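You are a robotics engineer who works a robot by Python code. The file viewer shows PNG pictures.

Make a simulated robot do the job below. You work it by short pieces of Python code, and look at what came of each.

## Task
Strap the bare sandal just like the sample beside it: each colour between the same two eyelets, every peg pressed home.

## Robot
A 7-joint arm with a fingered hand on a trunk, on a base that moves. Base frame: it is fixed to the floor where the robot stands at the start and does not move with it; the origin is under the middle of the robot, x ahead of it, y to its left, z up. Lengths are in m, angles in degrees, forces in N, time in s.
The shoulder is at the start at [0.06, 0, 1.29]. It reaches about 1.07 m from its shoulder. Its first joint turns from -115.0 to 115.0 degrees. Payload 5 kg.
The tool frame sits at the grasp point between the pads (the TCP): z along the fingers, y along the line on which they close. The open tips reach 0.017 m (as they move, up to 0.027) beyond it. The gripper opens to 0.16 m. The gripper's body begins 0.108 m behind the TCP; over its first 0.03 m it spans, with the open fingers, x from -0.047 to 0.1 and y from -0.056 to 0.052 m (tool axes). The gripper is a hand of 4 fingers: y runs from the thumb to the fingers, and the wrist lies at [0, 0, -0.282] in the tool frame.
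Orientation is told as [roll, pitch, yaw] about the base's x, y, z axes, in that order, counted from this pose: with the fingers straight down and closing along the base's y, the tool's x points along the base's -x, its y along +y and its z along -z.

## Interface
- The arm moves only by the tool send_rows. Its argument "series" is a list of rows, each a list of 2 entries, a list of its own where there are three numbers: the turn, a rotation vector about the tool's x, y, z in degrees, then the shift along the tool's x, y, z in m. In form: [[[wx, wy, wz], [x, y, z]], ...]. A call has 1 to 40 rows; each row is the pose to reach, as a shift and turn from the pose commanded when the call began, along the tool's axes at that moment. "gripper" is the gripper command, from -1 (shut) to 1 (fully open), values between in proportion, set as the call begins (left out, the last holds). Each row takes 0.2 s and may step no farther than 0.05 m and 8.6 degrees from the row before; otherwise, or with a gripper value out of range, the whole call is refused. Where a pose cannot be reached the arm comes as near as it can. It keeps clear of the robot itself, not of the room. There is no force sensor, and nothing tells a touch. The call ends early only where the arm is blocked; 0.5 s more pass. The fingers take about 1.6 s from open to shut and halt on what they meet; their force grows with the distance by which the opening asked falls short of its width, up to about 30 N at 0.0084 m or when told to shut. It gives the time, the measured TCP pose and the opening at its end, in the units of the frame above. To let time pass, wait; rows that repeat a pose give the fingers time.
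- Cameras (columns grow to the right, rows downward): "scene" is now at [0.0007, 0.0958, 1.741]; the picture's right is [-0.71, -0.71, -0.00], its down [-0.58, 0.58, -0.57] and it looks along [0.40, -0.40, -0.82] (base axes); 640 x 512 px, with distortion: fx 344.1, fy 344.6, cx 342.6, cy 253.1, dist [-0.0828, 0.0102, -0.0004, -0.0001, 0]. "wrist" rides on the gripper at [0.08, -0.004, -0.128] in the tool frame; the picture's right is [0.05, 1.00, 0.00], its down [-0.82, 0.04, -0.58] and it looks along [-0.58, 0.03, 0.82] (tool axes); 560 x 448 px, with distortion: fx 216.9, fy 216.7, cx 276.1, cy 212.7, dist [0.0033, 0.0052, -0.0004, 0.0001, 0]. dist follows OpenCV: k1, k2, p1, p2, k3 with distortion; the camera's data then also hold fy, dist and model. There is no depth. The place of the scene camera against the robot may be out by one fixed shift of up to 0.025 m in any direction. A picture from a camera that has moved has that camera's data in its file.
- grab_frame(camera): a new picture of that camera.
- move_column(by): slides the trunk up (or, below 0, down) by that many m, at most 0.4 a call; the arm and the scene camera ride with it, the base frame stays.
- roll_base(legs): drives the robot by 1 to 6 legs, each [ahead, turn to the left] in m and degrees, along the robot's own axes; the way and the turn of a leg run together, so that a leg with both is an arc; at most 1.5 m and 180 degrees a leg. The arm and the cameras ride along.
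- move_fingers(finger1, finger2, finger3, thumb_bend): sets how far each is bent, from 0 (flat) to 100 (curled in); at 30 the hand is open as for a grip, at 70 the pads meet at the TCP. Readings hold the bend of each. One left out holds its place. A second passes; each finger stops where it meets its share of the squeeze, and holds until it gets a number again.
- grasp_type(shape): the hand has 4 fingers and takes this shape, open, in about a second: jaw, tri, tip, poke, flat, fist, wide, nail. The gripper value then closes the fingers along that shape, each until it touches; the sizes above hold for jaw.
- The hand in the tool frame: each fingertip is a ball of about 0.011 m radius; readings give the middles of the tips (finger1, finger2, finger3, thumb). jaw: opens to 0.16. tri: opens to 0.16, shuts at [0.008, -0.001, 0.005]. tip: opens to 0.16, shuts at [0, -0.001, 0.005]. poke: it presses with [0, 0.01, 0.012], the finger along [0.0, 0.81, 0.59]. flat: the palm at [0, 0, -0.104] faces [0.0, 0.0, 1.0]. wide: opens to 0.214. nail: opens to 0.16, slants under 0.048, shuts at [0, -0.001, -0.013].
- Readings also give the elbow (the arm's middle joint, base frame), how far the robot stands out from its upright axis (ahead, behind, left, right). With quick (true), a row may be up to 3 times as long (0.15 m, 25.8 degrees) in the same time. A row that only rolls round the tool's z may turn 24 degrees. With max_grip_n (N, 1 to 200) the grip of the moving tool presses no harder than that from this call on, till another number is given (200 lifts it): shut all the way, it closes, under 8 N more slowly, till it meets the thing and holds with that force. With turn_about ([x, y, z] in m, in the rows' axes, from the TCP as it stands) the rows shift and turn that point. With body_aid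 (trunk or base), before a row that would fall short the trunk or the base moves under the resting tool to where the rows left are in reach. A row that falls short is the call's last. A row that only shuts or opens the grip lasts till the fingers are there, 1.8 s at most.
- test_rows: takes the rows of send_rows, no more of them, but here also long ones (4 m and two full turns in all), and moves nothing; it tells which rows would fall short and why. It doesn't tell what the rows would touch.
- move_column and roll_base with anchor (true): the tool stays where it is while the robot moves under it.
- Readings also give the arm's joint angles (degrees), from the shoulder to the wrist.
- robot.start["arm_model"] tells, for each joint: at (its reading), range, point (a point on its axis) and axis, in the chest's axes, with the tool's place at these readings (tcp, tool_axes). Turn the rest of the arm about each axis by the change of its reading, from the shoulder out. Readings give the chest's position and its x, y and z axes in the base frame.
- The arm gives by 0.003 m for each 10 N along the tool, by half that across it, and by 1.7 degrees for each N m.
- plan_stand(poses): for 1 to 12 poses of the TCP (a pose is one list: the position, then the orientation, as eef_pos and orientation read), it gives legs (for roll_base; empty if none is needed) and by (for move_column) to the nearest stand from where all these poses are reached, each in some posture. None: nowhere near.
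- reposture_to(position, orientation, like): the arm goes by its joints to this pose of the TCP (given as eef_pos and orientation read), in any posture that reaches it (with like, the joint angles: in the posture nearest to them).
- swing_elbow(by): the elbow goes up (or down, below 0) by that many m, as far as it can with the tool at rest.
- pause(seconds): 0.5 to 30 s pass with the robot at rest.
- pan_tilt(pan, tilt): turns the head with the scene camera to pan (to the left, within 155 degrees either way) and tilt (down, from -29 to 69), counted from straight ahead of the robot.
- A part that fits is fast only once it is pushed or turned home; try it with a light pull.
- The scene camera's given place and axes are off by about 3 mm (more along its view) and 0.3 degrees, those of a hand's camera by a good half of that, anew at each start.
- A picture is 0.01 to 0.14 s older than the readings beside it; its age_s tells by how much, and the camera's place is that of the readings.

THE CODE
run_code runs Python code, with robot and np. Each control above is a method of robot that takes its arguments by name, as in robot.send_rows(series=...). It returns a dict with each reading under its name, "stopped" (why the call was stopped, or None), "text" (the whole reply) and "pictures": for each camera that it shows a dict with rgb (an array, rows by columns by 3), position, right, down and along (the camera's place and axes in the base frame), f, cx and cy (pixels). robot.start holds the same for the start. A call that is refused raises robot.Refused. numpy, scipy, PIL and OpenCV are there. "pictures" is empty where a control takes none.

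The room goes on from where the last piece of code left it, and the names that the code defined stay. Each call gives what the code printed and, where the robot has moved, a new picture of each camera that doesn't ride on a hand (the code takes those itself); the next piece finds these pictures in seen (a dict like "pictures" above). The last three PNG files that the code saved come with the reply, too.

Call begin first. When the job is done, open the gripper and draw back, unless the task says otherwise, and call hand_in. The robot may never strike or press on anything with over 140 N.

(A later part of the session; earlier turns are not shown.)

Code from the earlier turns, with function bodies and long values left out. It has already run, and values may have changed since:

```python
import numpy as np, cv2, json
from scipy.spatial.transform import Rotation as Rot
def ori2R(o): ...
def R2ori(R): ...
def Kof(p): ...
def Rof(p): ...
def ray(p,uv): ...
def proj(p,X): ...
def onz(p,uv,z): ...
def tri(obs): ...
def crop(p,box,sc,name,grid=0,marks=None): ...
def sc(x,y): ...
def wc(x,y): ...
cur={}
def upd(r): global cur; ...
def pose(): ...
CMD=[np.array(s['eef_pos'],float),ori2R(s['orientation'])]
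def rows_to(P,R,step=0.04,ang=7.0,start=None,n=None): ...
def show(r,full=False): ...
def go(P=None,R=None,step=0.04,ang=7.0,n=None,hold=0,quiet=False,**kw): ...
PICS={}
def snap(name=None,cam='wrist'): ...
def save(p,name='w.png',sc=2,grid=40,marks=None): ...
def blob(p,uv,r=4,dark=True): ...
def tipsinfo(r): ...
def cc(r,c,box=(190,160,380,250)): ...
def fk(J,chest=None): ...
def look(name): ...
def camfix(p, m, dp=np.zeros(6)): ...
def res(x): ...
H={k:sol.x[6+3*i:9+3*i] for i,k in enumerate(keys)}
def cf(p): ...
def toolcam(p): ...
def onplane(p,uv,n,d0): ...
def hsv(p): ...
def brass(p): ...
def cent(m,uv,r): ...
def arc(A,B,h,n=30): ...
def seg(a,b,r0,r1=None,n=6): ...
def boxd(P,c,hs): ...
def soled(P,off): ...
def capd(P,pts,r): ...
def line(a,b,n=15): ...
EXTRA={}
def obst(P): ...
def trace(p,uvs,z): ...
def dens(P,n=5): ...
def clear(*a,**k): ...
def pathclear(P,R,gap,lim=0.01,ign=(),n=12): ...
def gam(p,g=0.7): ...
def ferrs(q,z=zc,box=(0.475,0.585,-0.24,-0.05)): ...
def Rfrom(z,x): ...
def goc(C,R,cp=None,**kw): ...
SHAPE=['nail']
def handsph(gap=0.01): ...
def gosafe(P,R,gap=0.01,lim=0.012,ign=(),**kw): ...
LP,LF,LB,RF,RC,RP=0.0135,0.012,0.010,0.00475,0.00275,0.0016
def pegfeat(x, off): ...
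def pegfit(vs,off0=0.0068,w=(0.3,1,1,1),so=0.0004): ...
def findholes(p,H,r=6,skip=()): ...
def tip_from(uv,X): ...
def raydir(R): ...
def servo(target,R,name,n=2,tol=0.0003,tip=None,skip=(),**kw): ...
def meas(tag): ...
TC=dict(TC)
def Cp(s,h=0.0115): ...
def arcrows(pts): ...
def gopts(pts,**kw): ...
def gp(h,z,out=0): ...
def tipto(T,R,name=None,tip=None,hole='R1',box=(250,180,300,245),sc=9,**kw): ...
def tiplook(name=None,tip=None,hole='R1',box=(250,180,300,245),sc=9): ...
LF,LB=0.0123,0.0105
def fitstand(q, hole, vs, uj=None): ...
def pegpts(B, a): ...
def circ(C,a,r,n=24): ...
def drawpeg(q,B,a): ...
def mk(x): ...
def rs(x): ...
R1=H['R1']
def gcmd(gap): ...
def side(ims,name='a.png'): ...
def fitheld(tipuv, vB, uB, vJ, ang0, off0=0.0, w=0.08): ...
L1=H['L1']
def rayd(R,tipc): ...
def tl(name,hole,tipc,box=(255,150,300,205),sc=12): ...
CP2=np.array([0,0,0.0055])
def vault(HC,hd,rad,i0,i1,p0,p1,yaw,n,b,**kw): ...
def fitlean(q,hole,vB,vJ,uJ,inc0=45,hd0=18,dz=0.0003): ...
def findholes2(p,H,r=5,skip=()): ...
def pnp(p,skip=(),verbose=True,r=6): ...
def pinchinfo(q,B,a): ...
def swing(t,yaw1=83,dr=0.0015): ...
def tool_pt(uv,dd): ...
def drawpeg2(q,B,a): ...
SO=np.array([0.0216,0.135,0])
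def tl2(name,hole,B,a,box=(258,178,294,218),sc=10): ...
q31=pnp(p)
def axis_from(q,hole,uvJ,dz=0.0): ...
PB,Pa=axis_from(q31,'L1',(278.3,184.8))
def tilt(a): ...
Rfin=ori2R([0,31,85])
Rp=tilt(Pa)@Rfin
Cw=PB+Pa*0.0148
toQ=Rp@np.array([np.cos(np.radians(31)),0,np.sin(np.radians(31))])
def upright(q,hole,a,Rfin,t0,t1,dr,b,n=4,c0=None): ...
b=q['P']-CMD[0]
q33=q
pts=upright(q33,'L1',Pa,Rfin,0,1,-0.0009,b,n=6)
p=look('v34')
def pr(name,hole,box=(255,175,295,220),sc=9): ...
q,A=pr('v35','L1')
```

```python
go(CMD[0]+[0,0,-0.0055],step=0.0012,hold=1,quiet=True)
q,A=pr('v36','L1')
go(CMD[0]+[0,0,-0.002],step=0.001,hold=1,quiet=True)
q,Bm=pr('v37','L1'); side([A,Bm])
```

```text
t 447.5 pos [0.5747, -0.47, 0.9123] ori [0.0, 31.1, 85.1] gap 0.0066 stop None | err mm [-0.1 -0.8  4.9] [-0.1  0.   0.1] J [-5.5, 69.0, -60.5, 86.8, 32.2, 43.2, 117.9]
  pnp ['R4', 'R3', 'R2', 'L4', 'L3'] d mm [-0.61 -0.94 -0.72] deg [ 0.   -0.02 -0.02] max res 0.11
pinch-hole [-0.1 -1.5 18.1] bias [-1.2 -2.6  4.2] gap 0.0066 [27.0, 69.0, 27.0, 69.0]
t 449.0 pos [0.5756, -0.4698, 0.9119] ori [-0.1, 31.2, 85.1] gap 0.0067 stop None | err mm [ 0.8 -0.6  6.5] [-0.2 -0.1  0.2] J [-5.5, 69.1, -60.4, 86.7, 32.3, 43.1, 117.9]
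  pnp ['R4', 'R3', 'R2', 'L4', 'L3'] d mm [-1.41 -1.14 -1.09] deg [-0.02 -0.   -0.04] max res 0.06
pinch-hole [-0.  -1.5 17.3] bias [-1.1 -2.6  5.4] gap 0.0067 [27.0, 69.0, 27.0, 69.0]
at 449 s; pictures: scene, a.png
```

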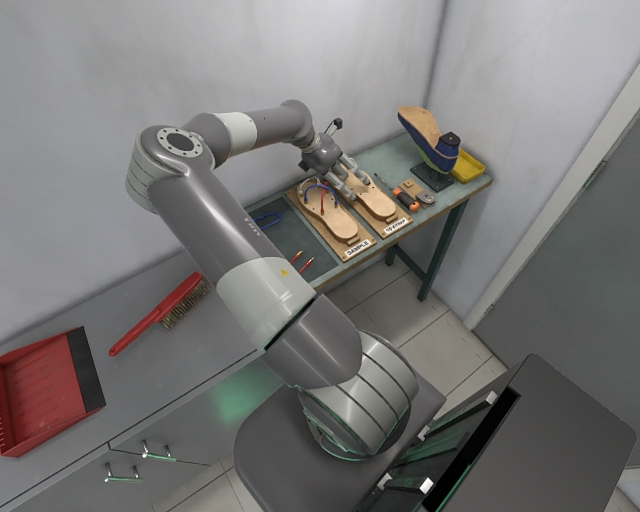

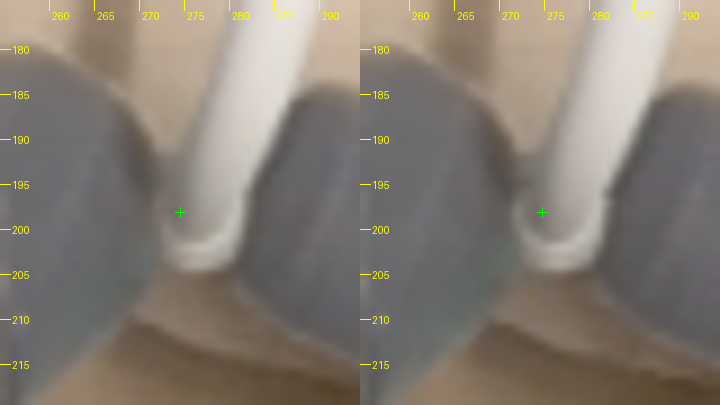

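```python
go(CMD[0]+[0,0,0.0058],step=0.002,quiet=True)
go(hold=3,gripper=-0.7,max_grip_n=200,quiet=True)
EXTRA.clear()
EXTRA['white']=(arc(R1,L1,0.066),0.005)
go(CMD[0]+[0,0.004,0.03],step=0.01,quiet=True)
go([0.565,-0.465,1.0],[0,10,85],step=0.015,quiet=True)
R=ori2R([0,-35,70]); P=np.array([0.53,-0.462,0.93])
print(clear(P,R,0.024,0.015))
gosafe([0.53,-0.462,1.0],R,0.024,0.005,quiet=True)
gosafe(P,R,0.024,0.004,step=0.02,quiet=True)
p=look('v38'); q=pnp(p); save(p)
def standview(q,hole,depth=LP,sc=12,off=np.zeros(3),marks=True):
    X=H[hole]+off; u=proj(q,[X+[0,0,0.011]])[0].astype(int); B=X+[0,0,LP-depth]
    return crop(gam(q,0.75),(u[0]-18,u[1]-24,u[0]+18,u[1]+24),sc,None,grid=5,marks=drawpeg2(q,B,np.array([0,0,1.]))[:-1] if marks else None)
side([standview(q,'L1',marks=False),standview(q,'L1'),standview(q,'R1')])
```

```text
[(-15.8, 'th', 'white'), (11.5, 'f1', 'sole')]
Traceback (most recent call last):
  File "code113", line 10, in <module>
    gosafe(P,R,0.024,0.004,step=0.02,quiet=True)
    ~~~~~~^^^^^^^^^^^^^^^^^^^^^^^^^^^^^^^^^^^^^^
  File "code33", line 5, in gosafe
    if w: raise Exception('close: %s'%w)
          ^^^^^^^^^^^^^^^^^^^^^^^^^^^^^^
Exception: close: {('th', 'white'): (-15.8, 1.0)}
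at 456 s; pictures: scene
```

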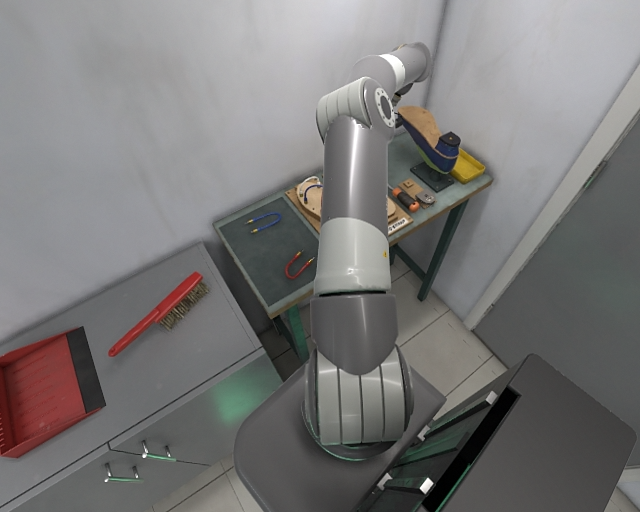

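```python
def standview(q,hole,depth=LP,sc=10,off=np.zeros(3),marks=True):
    X=H[hole]+off; u=proj(q,[X+[0,0,0.011]])[0].astype(int); B=X+[0,0,LP-depth]
    return crop(gam(q,0.75),(u[0]-18,u[1]-26,u[0]+18,u[1]+26),sc,None,grid=5,marks=drawpeg2(q,B,np.array([0,0,1.]))[:-1] if marks else None)
for P,o in (([0.575,-0.455,0.945],[0,-36,62]),([0.575,-0.46,0.94],[0,-36,64]),([0.48,-0.47,0.935],[0,-36,62])):
    print(clear(np.array(P),ori2R(o),0.024,0.015))
```

```text
[(0.7, 'f3', 'sstraps'), (12.0, 'th', 'white')]
[(5.5, 'f3', 'sstraps'), (9.5, 'th', 'white')]
[]
at 456 s; pictures: none, as the robot has not moved
```

```python
R=ori2R([0,-36,70]); P=np.array([0.495,-0.475,0.935])
gosafe([0.495,-0.475,1.0],R,0.024,0.005,quiet=True)
print(pathclear(P,R,0.024,0.015))
gosafe(P,R,0.024,0.004,step=0.02,quiet=True)
p=look('v38'); q=pnp(p); save(p)
side([standview(q,'L1',marks=False),standview(q,'L1'),standview(q,'R1')])
```

```text
{('th', 'white'): (14.3, 1.0)}
t 458.5 pos [0.4966, -0.4753, 0.9353] ori [0.1, -35.9, 70.0] gap 0.0243 stop None | err mm [ 1.6 -0.3  0.3] [-0.1  0.1  0.1] J [44.2, 70.2, -35.1, 52.0, 16.2, 118.9, 82.7]
  pnp ['R4', 'R3', 'R2', 'L4', 'L3', 'L2'] d mm [-1.13  0.16 -0.87] deg [ 0.03 -0.1   0.02] max res 0.19
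at 459 s; pictures: scene, w.png, a.png
```

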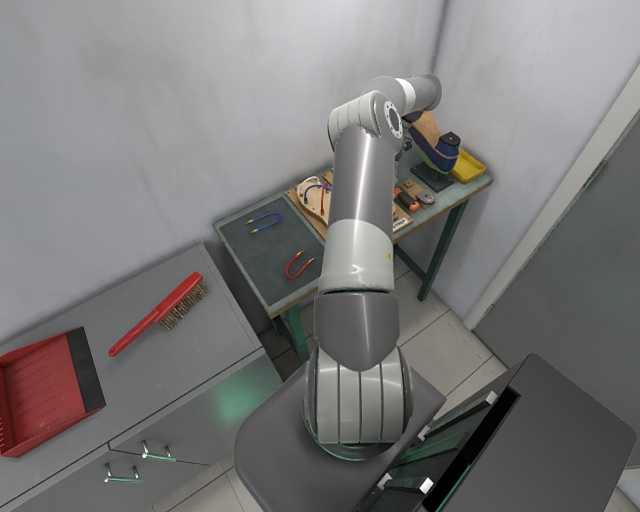

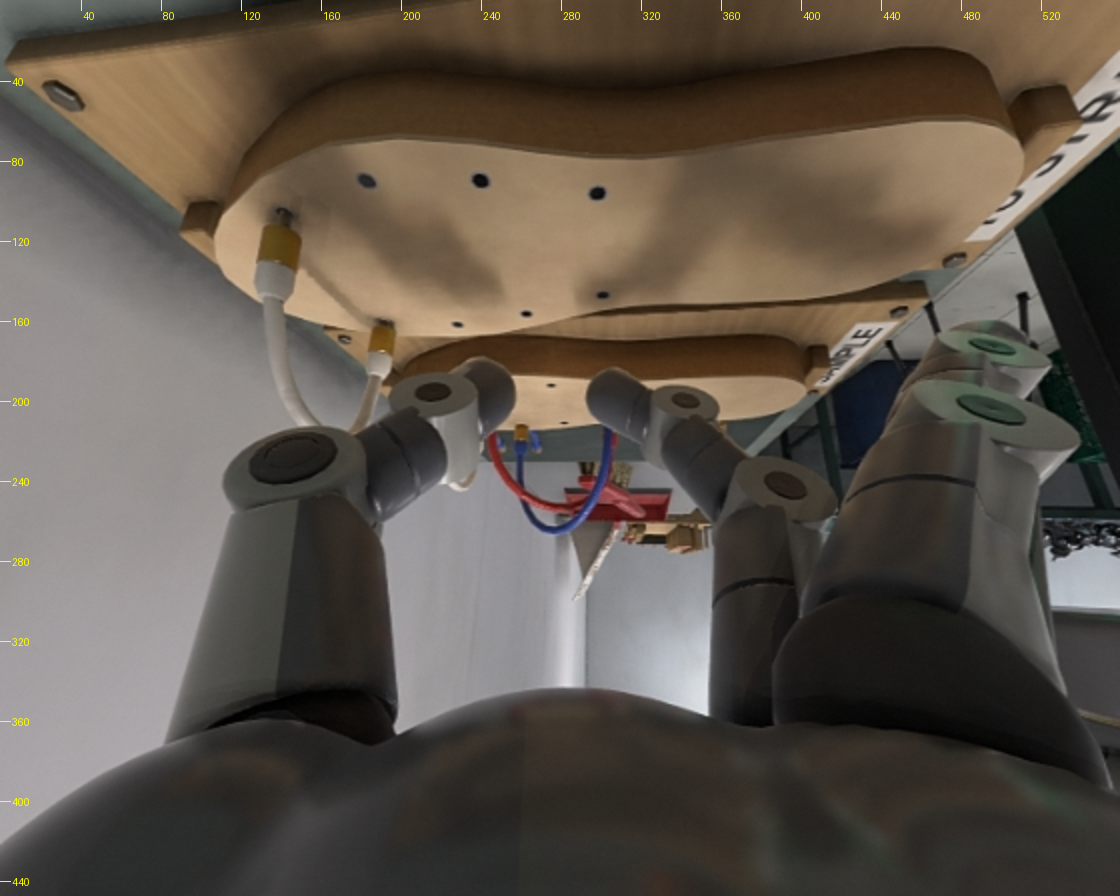

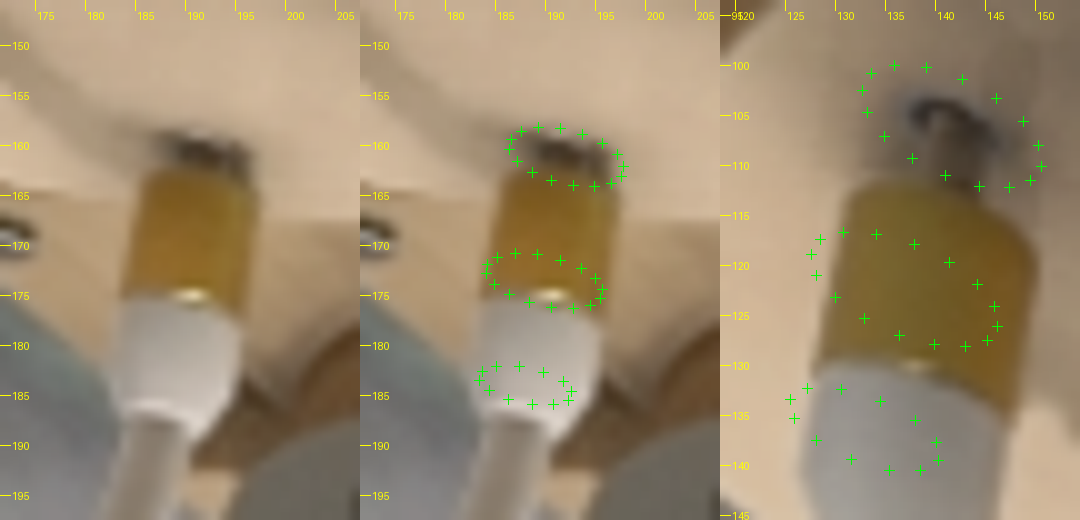

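```python
q14=pnp(PICS['v14']); q15=pnp(PICS['v15'])
side([standview(q14,'R1',off=SO,marks=False),standview(q14,'R1',off=SO),standview(q14,'R4',off=SO)])
side([standview(q,'L1',depth=0.0095),standview(q,'R1',depth=0.0068)],'b.png')
```

```text
pnp ['R4', 'R3', 'R2', 'L4', 'L3', 'L2'] d mm [-1.61 -0.79 -0.85] deg [ 0.09 -0.06  0.11] max res 0.16
  pnp ['R4', 'R3', 'R2', 'L4', 'L3'] d mm [-0.77 -0.32 -0.91] deg [ 0.21 -0.07  0.08] max res 0.12
at 459 s; pictures: a.png, b.png
```

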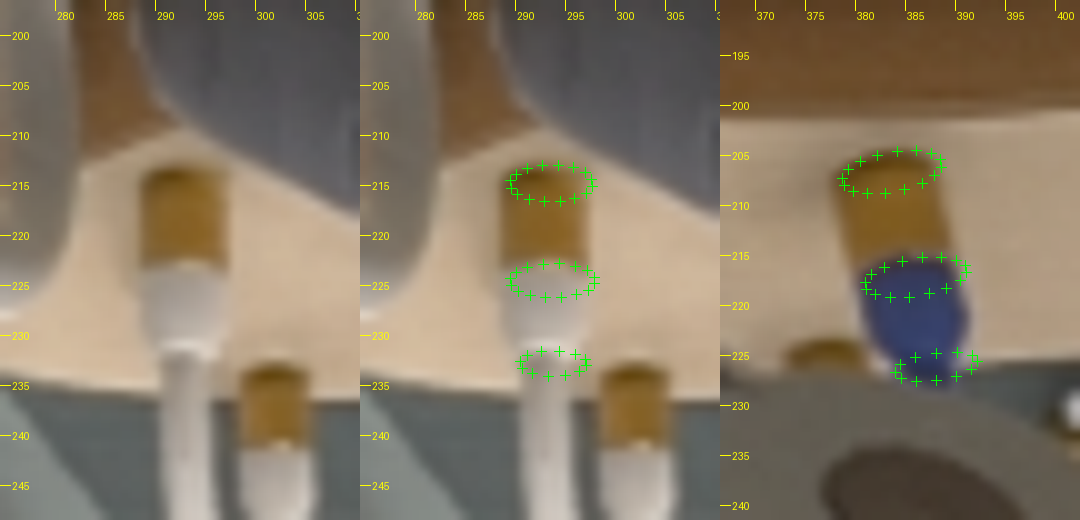

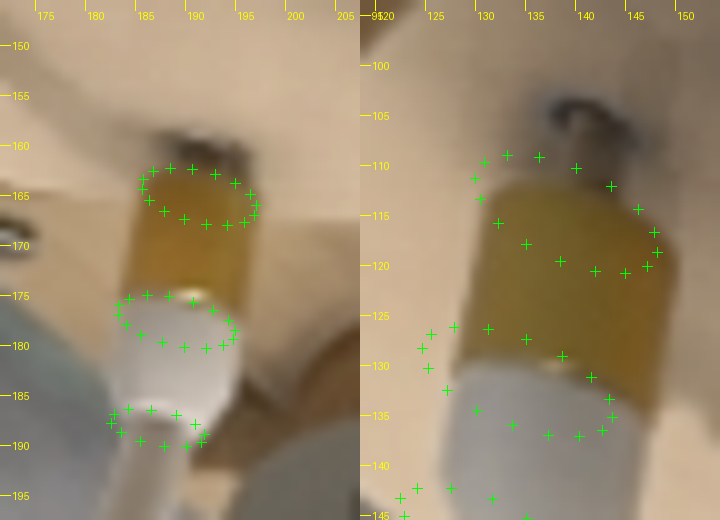

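```python
gosafe([0.50,-0.475,1.0],CMD[1],0.024,0.004,quiet=True)
R=ori2R([0,0,72]); b=np.array([-0.0014,-0.0018,-0.0005])
Cw=L1+[0,0,0.004+0.018]
for h in (0.016,0.022): print(clear(L1+[0,0,h]-R@CP2,R,0.008,0.015,ign=('white',)))
gosafe(Cw+[0,0.004,0.08]-R@CP2-b,R,0.024,0.004,quiet=True)
print(pathclear(Cw-R@CP2-b,R,0.024,0.01))
go(Cw+[0,0,0.005]-R@CP2-b,R,step=0.015,quiet=True)
go(Cw-R@CP2-b,R,step=0.003,hold=1,quiet=True,gripper=-0.8)
q,A=pr('v39','L1'); side([standview(q,'L1',depth=0.0095,marks=False),standview(q,'L1',depth=0.0095)]); save(q)
```

```text
[(4.6, 'f2', 'sole'), (4.6, 'th', 'sole'), (8.6, 'f1', 'sole')]
[(10.6, 'f2', 'sole'), (10.6, 'th', 'sole'), (14.6, 'f1', 'sole')]
{('th', 'white'): (7.8, 0.83), ('f2', 'white'): (6.4, 1.0)}
t 464.7 pos [0.5748, -0.4713, 0.9171] ori [-0.1, 0.1, 72.0] gap 0.0169 stop None | err mm [-0.1  0.1  0.3] [-0.1 -0.1  0. ] J [17.2, 67.0, -51.4, 65.7, 27.3, 81.2, 107.9]
  pnp ['R4', 'R3', 'L4', 'L3', 'L2'] d mm [-0.88 -1.11 -0.94] deg [-0.08  0.1   0.  ] max res 1.03
pinch-hole [-0.  -0.2 21.7] bias [-1.4 -2.  -0.8] gap 0.0169 [1.0, 66.0, 1.0, 65.0]
at 465 s; pictures: scene, a.png, w.png
```

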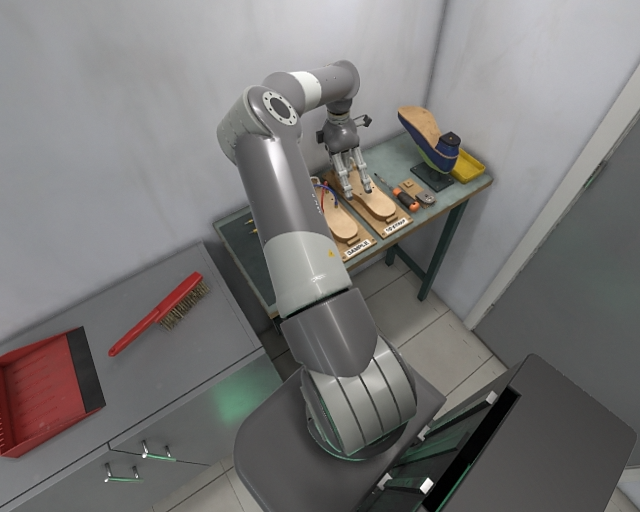

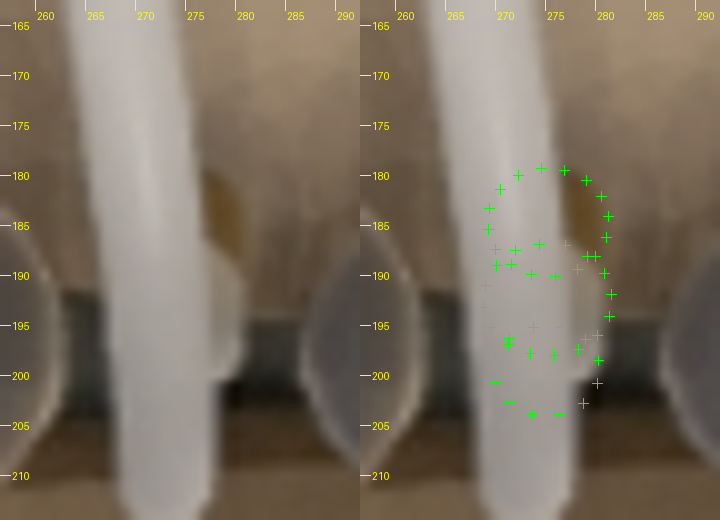

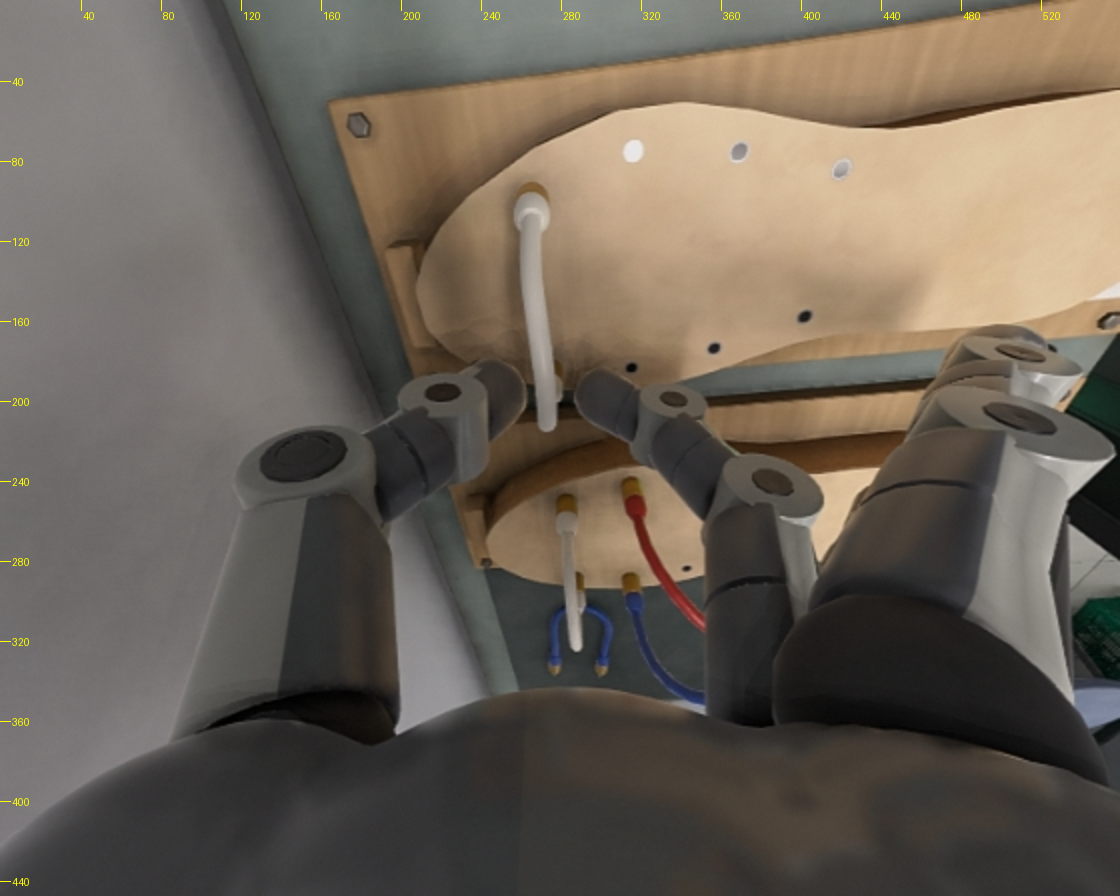

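```python
go(hold=3,gripper=-1,max_grip_n=8,quiet=True); go(hold=4,max_grip_n=200,quiet=True)
q,A=pr('v40','L1'); ims=[A]
for i,d in enumerate((0.005,0.003,0.003)):
    go(CMD[0]+[0,0,-d],step=0.0015,hold=1,quiet=True)
    q,A=pr('v41_%d'%i,'L1'); ims.append(A)
side([i.resize((270,304)) for i in ims])
```

```text
t 469.1 pos [0.5763, -0.4722, 0.9164] ori [-0.1, 0.2, 72.0] gap 0.0062 stop None | err mm [ 1.4 -0.8 -0.4] [-0.2 -0.   0. ] J [17.1, 67.1, -51.4, 65.6, 27.3, 81.2, 108.0]
  pnp ['R4', 'R3', 'L4', 'L3', 'L2'] d mm [-1.07 -0.43 -0.72] deg [-0.05  0.08  0.04] max res 0.71
pinch-hole [ 0.5  0.  21.6] bias [-0.9 -1.7 -0.9] gap 0.0062 [27.0, 70.0, 27.0, 68.0]
t 470.7 pos [0.5757, -0.4719, 0.9155] ori [-0.2, 0.2, 72.0] gap 0.0066 stop None | err mm [ 0.8 -0.5  3.7] [-0.3 -0.1  0. ] J [17.2, 67.2, -51.4, 65.6, 27.4, 81.0, 108.0]
  pnp ['R4', 'R3', 'L4', 'L3', 'L2'] d mm [-1.29 -0.48 -0.37] deg [-0.02  0.11  0.05] max res 0.73
pinch-hole [ 0.4 -0.1 20.9] bias [-1.  -1.9  3.4] gap 0.0066 [27.0, 70.0, 27.0, 68.0]
t 472.3 pos [0.575, -0.4717, 0.9148] ori [-0.3, 0.3, 71.9] gap 0.0069 stop None | err mm [ 0.1 -0.3  6. ] [-0.4 -0.2 -0.1] J [17.1, 67.2, -51.4, 65.8, 27.6, 80.7, 108.0]
  pnp ['R4', 'R3', 'L4', 'L3', 'L2'] d mm [-1.06 -0.56 -0.47] deg [-0.01  0.14  0.14] max res 0.76
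pinch-hole [-0.  0. 20.] bias [-1.4 -1.7  5.5] gap 0.0069 [27.0, 70.0, 27.0, 68.0]
t 474.0 pos [0.5756, -0.4717, 0.9121] ori [-0.3, 0.2, 71.9] gap 0.007 stop None | err mm [ 0.7 -0.3  6.3] [-0.3 -0.2 -0.1] J [17.2, 67.5, -51.2, 65.5, 27.7, 80.6, 108.1]
  pnp ['R4', 'R3', 'L3', 'L2'] d mm [-1.06 -0.89 -0.44] deg [-0.04  0.07  0.14] max res 1.0
pinch-hole [ 0.6 -0.3 17.4] bias [-0.8 -2.1  5.9] gap 0.007 [27.0, 70.0, 27.0, 68.0]
at 474 s; pictures: scene, a.png
```

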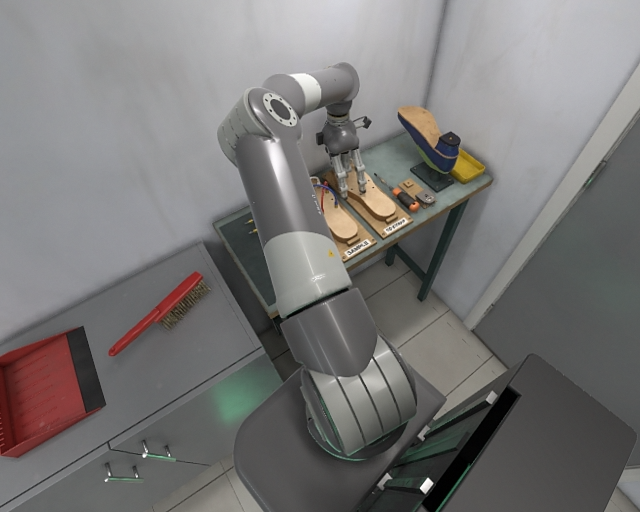

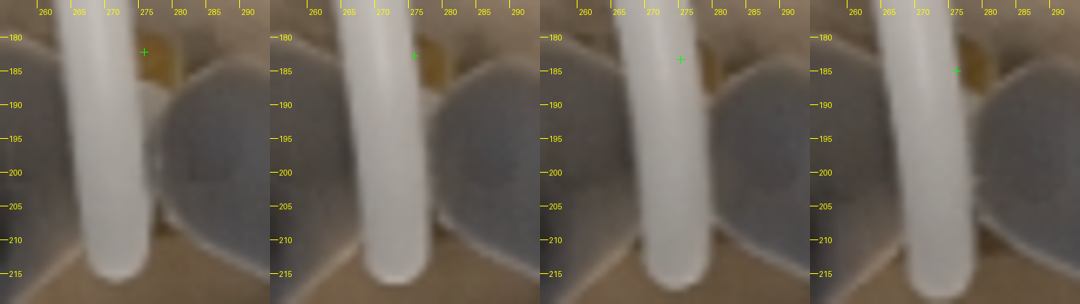

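```python
ims=[]
for i,d in enumerate((0.002,0.002)):
    go(CMD[0]+[0,0,-d],step=0.001,hold=1,quiet=True)
    q,A=pr('v42_%d'%i,'L1'); ims.append(A)
go(CMD[0]+[0,0,0.008],step=0.002,hold=1,quiet=True)
q,A=pr('v43','L1'); ims.append(A)
side(ims)
```

```text
t 475.4 pos [0.5763, -0.4704, 0.9109] ori [-0.3, 0.2, 71.9] gap 0.007 stop None | err mm [1.4 1.  7.1] [-0.3 -0.2 -0.1] J [17.2, 67.6, -51.2, 65.7, 27.9, 80.4, 108.1]
  pnp ['R3', 'L3', 'L2'] d mm [-2.26 -1.6  -1.58] deg [-0.    0.02 -0.  ] max res 0.09
pinch-hole [ 0.1  0.3 15. ] bias [-1.3 -1.5  5.5] gap 0.007 [27.0, 70.0, 27.0, 68.0]
t 476.9 pos [0.5764, -0.4705, 0.9105] ori [-0.3, 0.2, 71.9] gap 0.007 stop None | err mm [1.5 0.9 8.7] [-0.3 -0.2 -0.1] J [17.3, 67.7, -51.2, 65.5, 27.9, 80.4, 108.2]
  pnp ['R3', 'L3', 'L2'] d mm [-2.22 -1.63 -1.53] deg [-0.01  0.03 -0.03] max res 0.11
pinch-hole [ 0.2  0.2 14.7] bias [-1.2 -1.6  7.2] gap 0.007 [27.0, 70.0, 27.0, 68.0]
t 479.4 pos [0.5762, -0.4704, 0.9113] ori [0.0, 0.2, 71.9] gap 0.0069 stop None | err mm [1.3 1.  1.5] [-0.2  0.1 -0.1] J [17.2, 67.5, -51.2, 65.7, 27.7, 80.7, 108.1]
  pnp ['R4', 'R3', 'L3', 'L2'] d mm [-1.32 -1.38 -0.18] deg [-0.04  0.07  0.12] max res 0.75
pinch-hole [ 0.2 -0.  16.1] bias [-1.2 -1.8  0.6] gap 0.0069 [27.0, 70.0, 27.0, 68.0]
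at 479 s; pictures: scene, a.png
```

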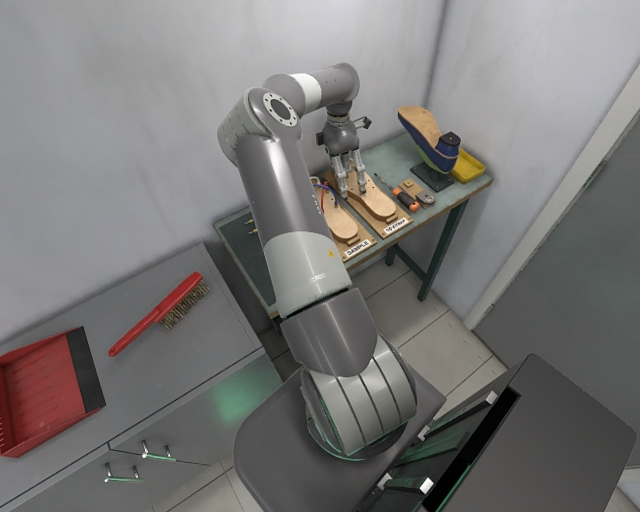

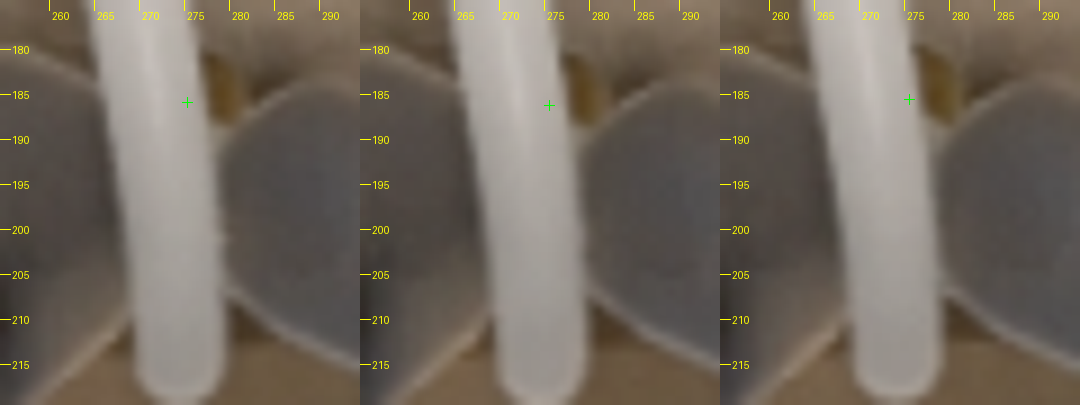

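```python
go(hold=3,gripper=-0.72,max_grip_n=200,quiet=True)
go(CMD[0]+[0,0,0.025],step=0.01,quiet=True)
go(CMD[0]+[0,0,0.05],step=0.02,quiet=True)
R=ori2R([0,0,80]); b=np.array([-0.0013,-0.0016,-0.0006])
Cw=R1+[0,0,0.0088+0.0178]
gosafe(Cw+[0,0,0.07]-R@CP2-b,R,0.022,0.004,quiet=True)
print(pathclear(Cw-R@CP2-b,R,0.022,0.01))
go(Cw+[0,0,0.005]-R@CP2-b,R,step=0.015,quiet=True)
go(Cw-R@CP2-b,R,step=0.003,hold=1,quiet=True)
q,A=pr('v44','R1'); side([standview(q,'R1',depth=0.0047,marks=False),standview(q,'R1',depth=0.0047),standview(q,'L1')]); save(q)
```

```text
{('f2', 'white'): (5.0, 0.83), ('th', 'white'): (7.0, 0.92)}
t 487.2 pos [0.5657, -0.5314, 0.9213] ori [0.0, -0.3, 79.9] gap 0.0241 stop None | err mm [ 1.1  0.9 -0.2] [ 0.3 -0.1 -0.1] J [27.2, 70.5, -48.2, 52.4, 22.1, 86.7, 99.4]
  pnp ['R4', 'R3', 'R2', 'L2'] d mm [-0.94 -0.72 -1.09] deg [-0.06 -0.04  0.03] max res 0.1
pinch-hole [ 0.4  0.5 26. ] bias [-0.9 -1.2 -1.2] gap 0.0241 [2.0, 64.0, 1.0, 64.0]
at 487 s; pictures: scene, a.png, w.png
```

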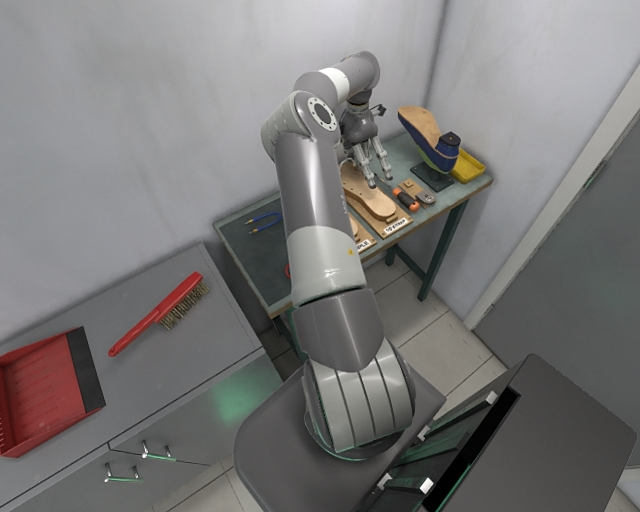

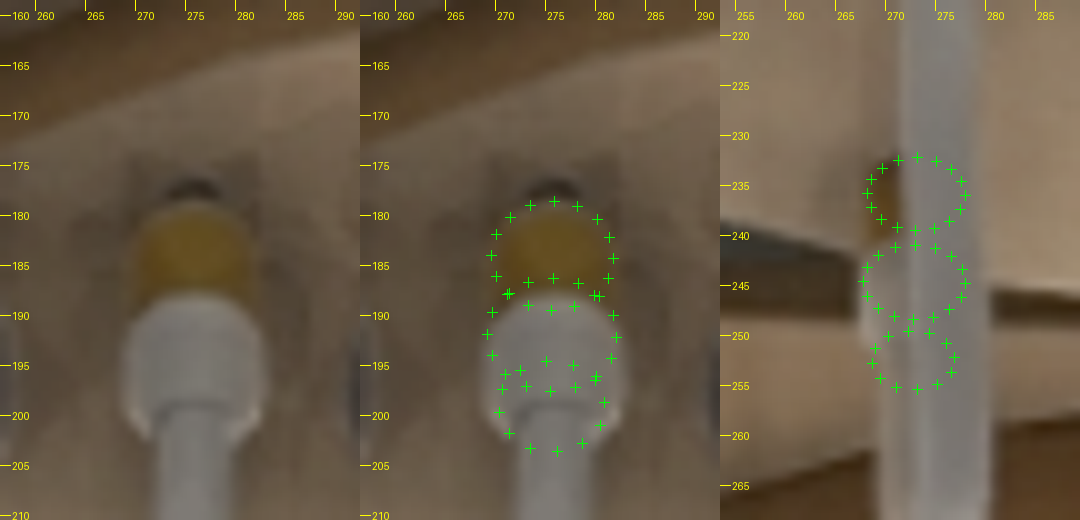

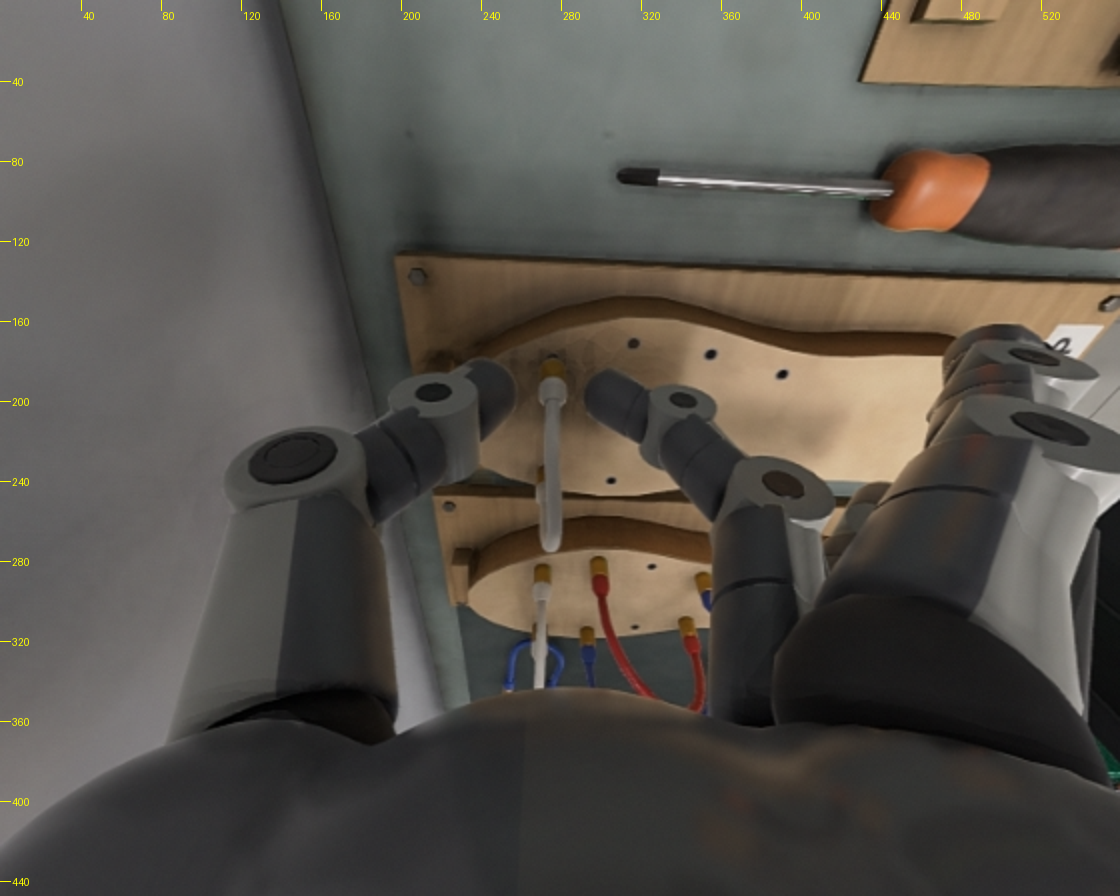

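```python
b=q['P']-CMD[0]
go(R1+[0.0003,0.0019,0.0258]-ori2R([0,4,80])@CP2-b,[0,4,80],hold=1,quiet=True,gripper=-0.8)
go(hold=3,gripper=-1,max_grip_n=8,quiet=True); go(hold=3,max_grip_n=200,quiet=True)
q,A=pr('v45','R1'); ims=[A]; b=q['P']-CMD[0]
go(R1+[0,0.0002,0.0245]-R@CP2-b,R,n=3,hold=1,quiet=True)
go(CMD[0]+[0,0,-0.005],step=0.0015,hold=1,quiet=True)
q,A=pr('v46','R1'); ims.append(A)
go(CMD[0]+[0,0,-0.006],step=0.0015,hold=1,quiet=True)
q,A=pr('v47','R1'); ims.append(A)
side(ims)
```

```text
t 491.5 pos [0.5656, -0.5299, 0.9207] ori [-0.4, 3.9, 79.9] gap 0.0061 stop None | err mm [ 1.1  0.6 -0.6] [ 0.  -0.4 -0.1] J [23.2, 68.9, -49.7, 58.2, 23.9, 80.0, 101.6]
  pnp ['R4', 'R3', 'R2', 'L2'] d mm [-0.84 -0.24 -0.3 ] deg [-0.    0.03  0.03] max res 0.05
pinch-hole [ 0.4  2.2 26.4] bias [-0.8 -0.8 -0.6] gap 0.0061 [13.0, 70.0, 13.0, 68.0]
t 494.9 pos [0.5656, -0.5332, 0.9178] ori [0.1, 0.1, 80.0] gap 0.006 stop None | err mm [ 1.5 -0.3  3.3] [-0.1  0.1 -0. ] J [27.0, 70.7, -48.1, 52.6, 22.2, 86.0, 99.7]
  pnp ['R4', 'R3', 'R2', 'L2'] d mm [-1.71  0.22 -0.39] deg [-0.03 -0.03  0.07] max res 0.07
pinch-hole [ 0.1  0.  23.1] bias [-0.7 -1.   2.9] gap 0.006 [27.0, 70.0, 26.0, 69.0]
t 497.0 pos [0.5651, -0.5334, 0.9139] ori [0.0, 0.4, 79.9] gap 0.0064 stop None | err mm [ 1.  -0.5  5.4] [-0.4  0.1 -0.1] J [27.1, 71.1, -48.0, 52.4, 22.5, 85.7, 99.8]
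  pnp ['R4', 'R3', 'R2', 'L2'] d mm [-0.88 -0.03  0.12] deg [ 0.06 -0.07  0.14] max res 0.06
pinch-hole [ 0.4 -0.4 19.7] bias [-0.4 -1.5  5.6] gap 0.0064 [27.0, 70.0, 26.0, 69.0]
at 497 s; pictures: scene, a.png
```

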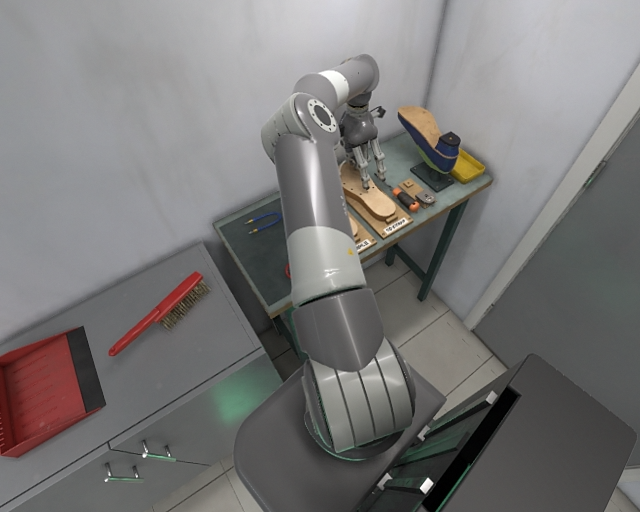

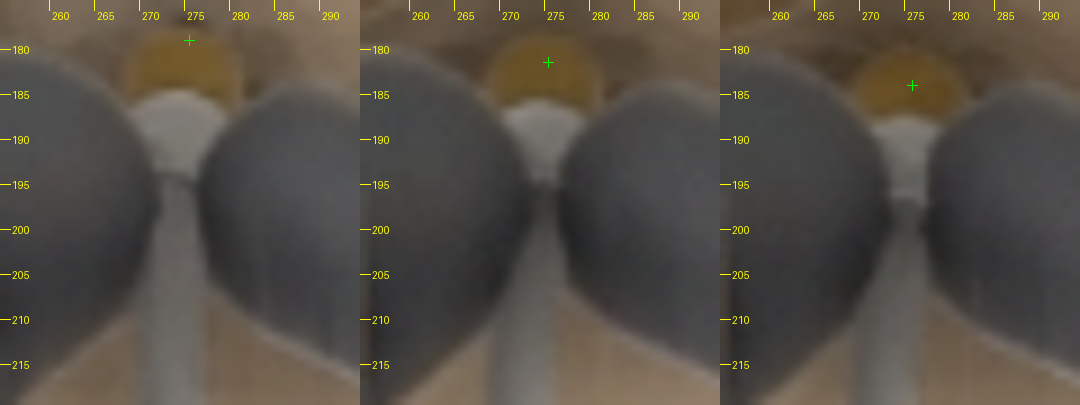

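```python
ims=[]
for i,d in enumerate((0.003,0.002,0.0015)):
    go(CMD[0]+[0,0,-d],step=0.0015,hold=1,quiet=True)
    q,A=pr('v48_%d'%i,'R1'); ims.append(standview(q,'R1'))
side(ims)
```

```text
t 498.5 pos [0.5653, -0.5334, 0.9099] ori [0.0, 0.3, 79.9] gap 0.0064 stop None | err mm [ 1.2 -0.5  4.4] [-0.3  0.1 -0.1] J [27.2, 71.3, -47.9, 52.5, 22.7, 85.3, 99.9]
  pnp ['R4', 'R3', 'R2', 'L2'] d mm [-1.45  0.08  0.1 ] deg [ 0.06 -0.11  0.08] max res 0.11
pinch-hole [ 0.1 -0.3 15.7] bias [-0.7 -1.3  4.5] gap 0.0064 [27.0, 70.0, 26.0, 69.0]
t 499.8 pos [0.5655, -0.5322, 0.91] ori [0.0, 0.3, 79.9] gap 0.0065 stop None | err mm [1.4 0.7 6.5] [-0.3  0.1 -0.1] J [27.2, 71.4, -47.9, 52.3, 22.8, 85.3, 99.9]
  pnp ['R4', 'R3', 'R2', 'L2'] d mm [-1.43 -1.34 -0.75] deg [ 0.05 -0.12  0.12] max res 0.11
pinch-hole [ 0.3 -0.5 14.9] bias [-0.5 -1.6  5.8] gap 0.0065 [27.0, 70.0, 26.0, 69.0]
t 500.9 pos [0.5652, -0.5318, 0.9095] ori [0.0, 0.4, 80.0] gap 0.0065 stop None | err mm [1.1 1.1 7.5] [-0.4  0.1 -0. ] J [27.1, 71.4, -47.8, 52.6, 22.9, 85.0, 99.9]
  pnp ['R4', 'R3', 'R2', 'L2'] d mm [-1.35 -1.4  -0.71] deg [ 0.06 -0.13  0.06] max res 0.12
pinch-hole [ 0.1 -0.2 14.5] bias [-0.7 -1.2  6.8] gap 0.0065 [27.0, 70.0, 26.0, 69.0]
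at 501 s; pictures: scene, a.png
```

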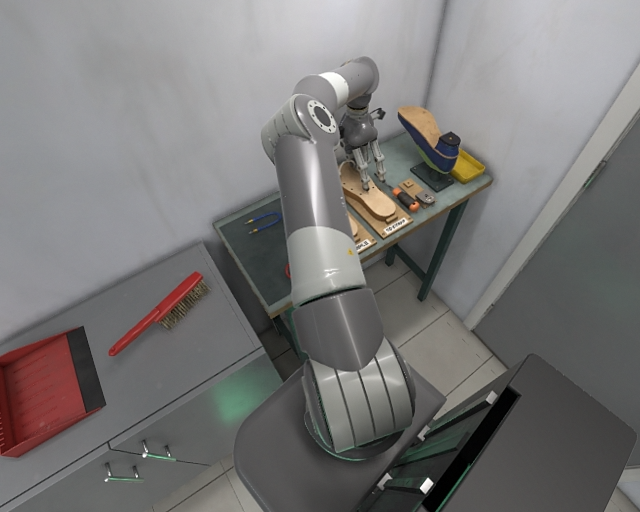

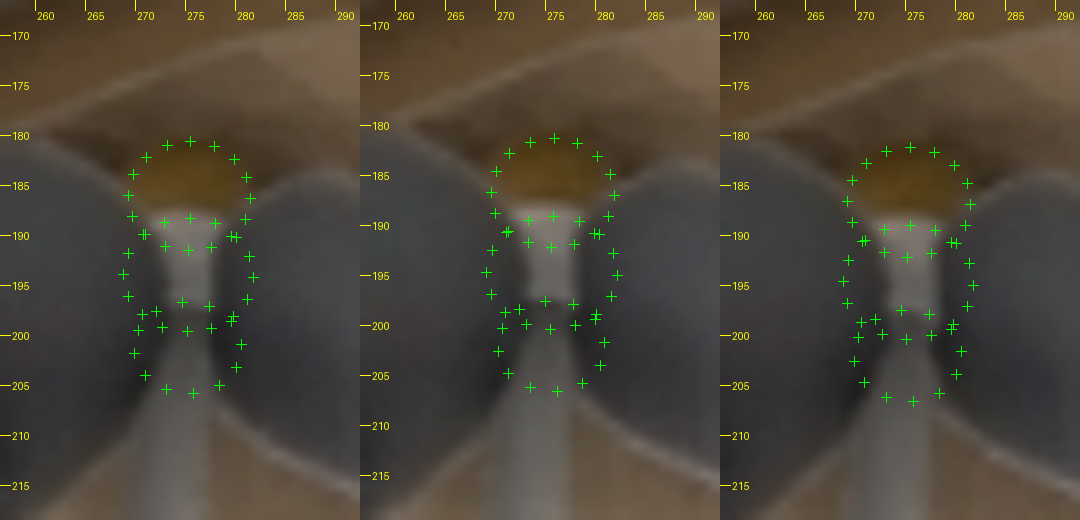

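```python
go(CMD[0]+[0,0,0.0072],step=0.002,quiet=True)
go(hold=3,gripper=-0.70,max_grip_n=200,quiet=True)
go(CMD[0]+[0,0,0.02],step=0.01,quiet=True)
go(CMD[0]+[0,0,0.07],step=0.02,quiet=True)
EXTRA['white']=(arc(R1,L1,0.062),0.005)
R=ori2R([0,-36,70]); P=np.array([0.495,-0.475,0.935])
gosafe([0.495,-0.475,1.0],R,0.024,0.005,quiet=True)
gosafe(P,R,0.024,0.004,step=0.02,quiet=True)
p=look('v49'); q=pnp(p); save(p)
side([standview(q,'L1',marks=False,sc=7),standview(q,'L1',sc=7),standview(q,'R1',marks=False,sc=7),standview(q,'R1',sc=7)])
```

```text
t 509.4 pos [0.4959, -0.4754, 0.9349] ori [0.3, -35.7, 69.7] gap 0.0245 stop None | err mm [ 0.9 -0.4 -0.1] [-0.2  0.3 -0.1] J [43.9, 70.3, -35.9, 52.1, 16.6, 119.1, 82.8]
  pnp ['R4', 'R3', 'R2', 'L4', 'L3', 'L2'] d mm [-0.64  0.3  -0.71] deg [ 0.07 -0.09 -0.04] max res 0.15
at 509 s; pictures: scene, w.png, a.png
```

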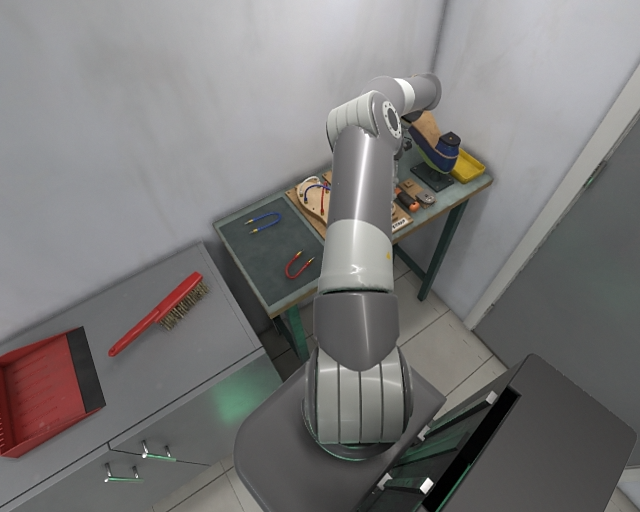

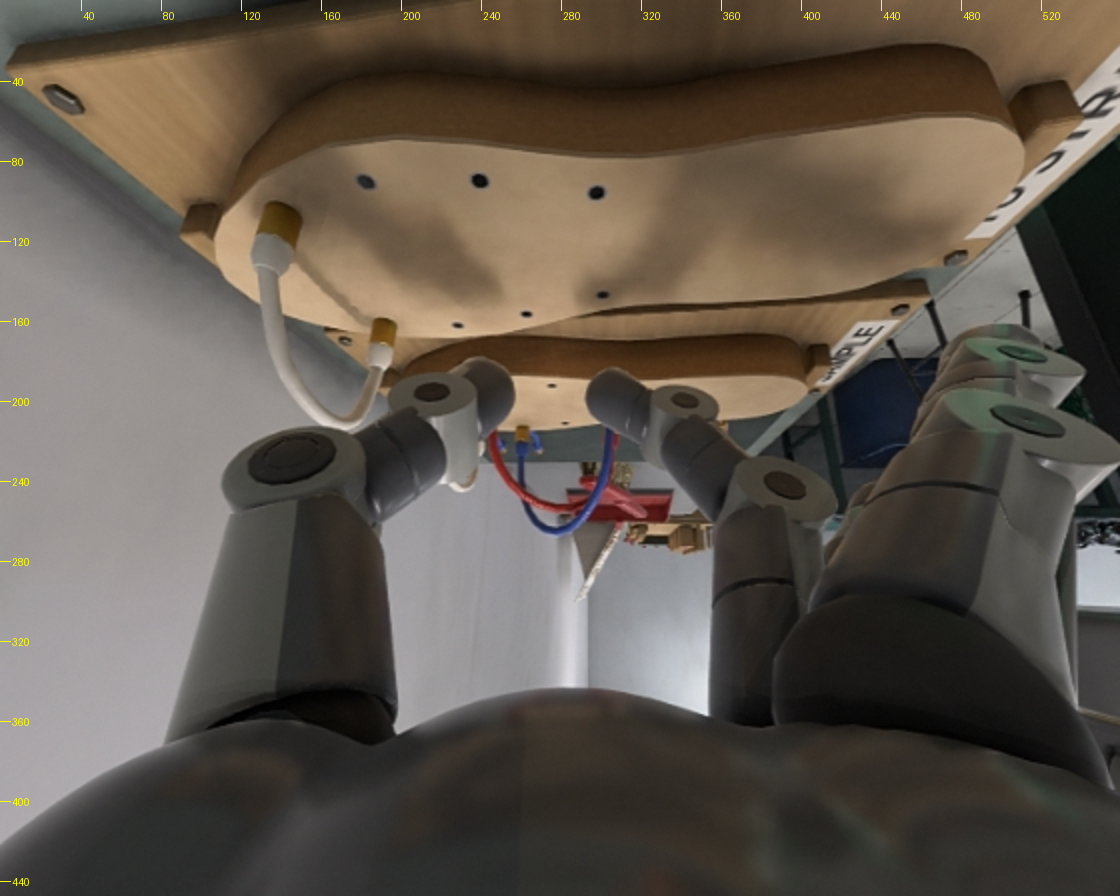

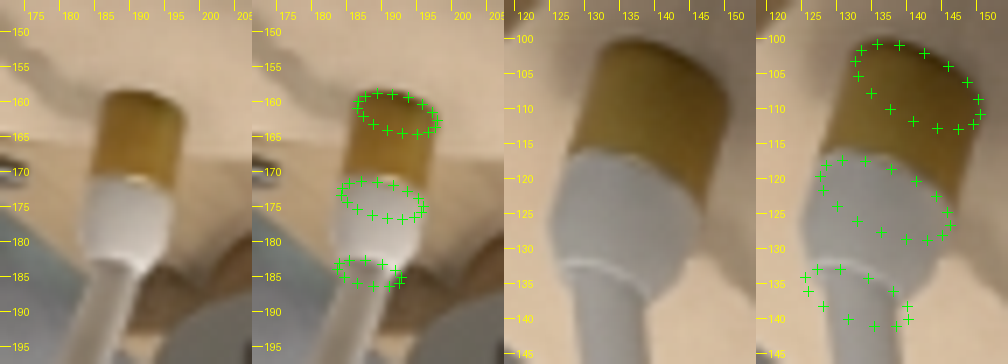

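```python
gosafe([0.495,-0.475,1.02],CMD[1],0.024,0.004,quiet=True)
gosafe([0.47,-0.36,1.05],[0,0,150],0.024,0.01,quiet=True)
gosafe([0.43,-0.21,1.03],[0,0,230],0.024,0.01,quiet=True)
gosafe([0.423,-0.208,1.02],[0,0,280],0.024,0.01)
r=upd(robot.grasp_type(shape='nail')); SHAPE[0]='nail'
go(hold=12,gripper=-0.76,max_grip_n=200,quiet=True); r=upd(robot.pause(seconds=1.0)); tipsinfo(cur)
go([0.423,-0.208,0.93],quiet=True,hold=1)
p=look('r0'); save(p); print(ferrs(p,box=(0.38,0.5,-0.26,-0.15))); tipsinfo(cur)
```

```text
t 518.4 pos [0.425, -0.2087, 1.0186] ori [-0.1, -0.1, -80.0] gap 0.0245 stop None | err mm [ 2.  -0.7 -1.4] [-0.1  0.1 -0. ] J [18.1, 12.4, -12.6, 124.4, -9.5, 50.5, -56.2]
nail gap 0.0188 bend [1.0, 71.0, 1.0, 56.0] [[0.0305, 0.1252, -0.0149], [-0.0001, 0.0202, -0.0121], [-0.0297, 0.1249, -0.0153], [-0.0003, -0.0224, -0.0137]]
t 527.7 pos [0.4247, -0.2079, 0.9299] ori [0.0, -0.1, -80.0] gap 0.0188 stop None | err mm [ 1.7  0.1 -0.1] [-0.1 -0.   0. ] J [20.3, 23.0, -10.4, 127.0, -1.2, 35.2, -55.6]
[array([ 0.42150109, -0.2126859 ,  0.8603    ]), array([ 0.45998014, -0.20685506,  0.8603    ])]
nail gap 0.0188 bend [1.0, 71.0, 1.0, 56.0] [[0.0305, 0.1252, -0.0149], [-0.0001, 0.0202, -0.0121], [-0.0297, 0.1249, -0.0153], [-0.0003, -0.0224, -0.0137]]
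at 528 s; pictures: scene, w.png
```

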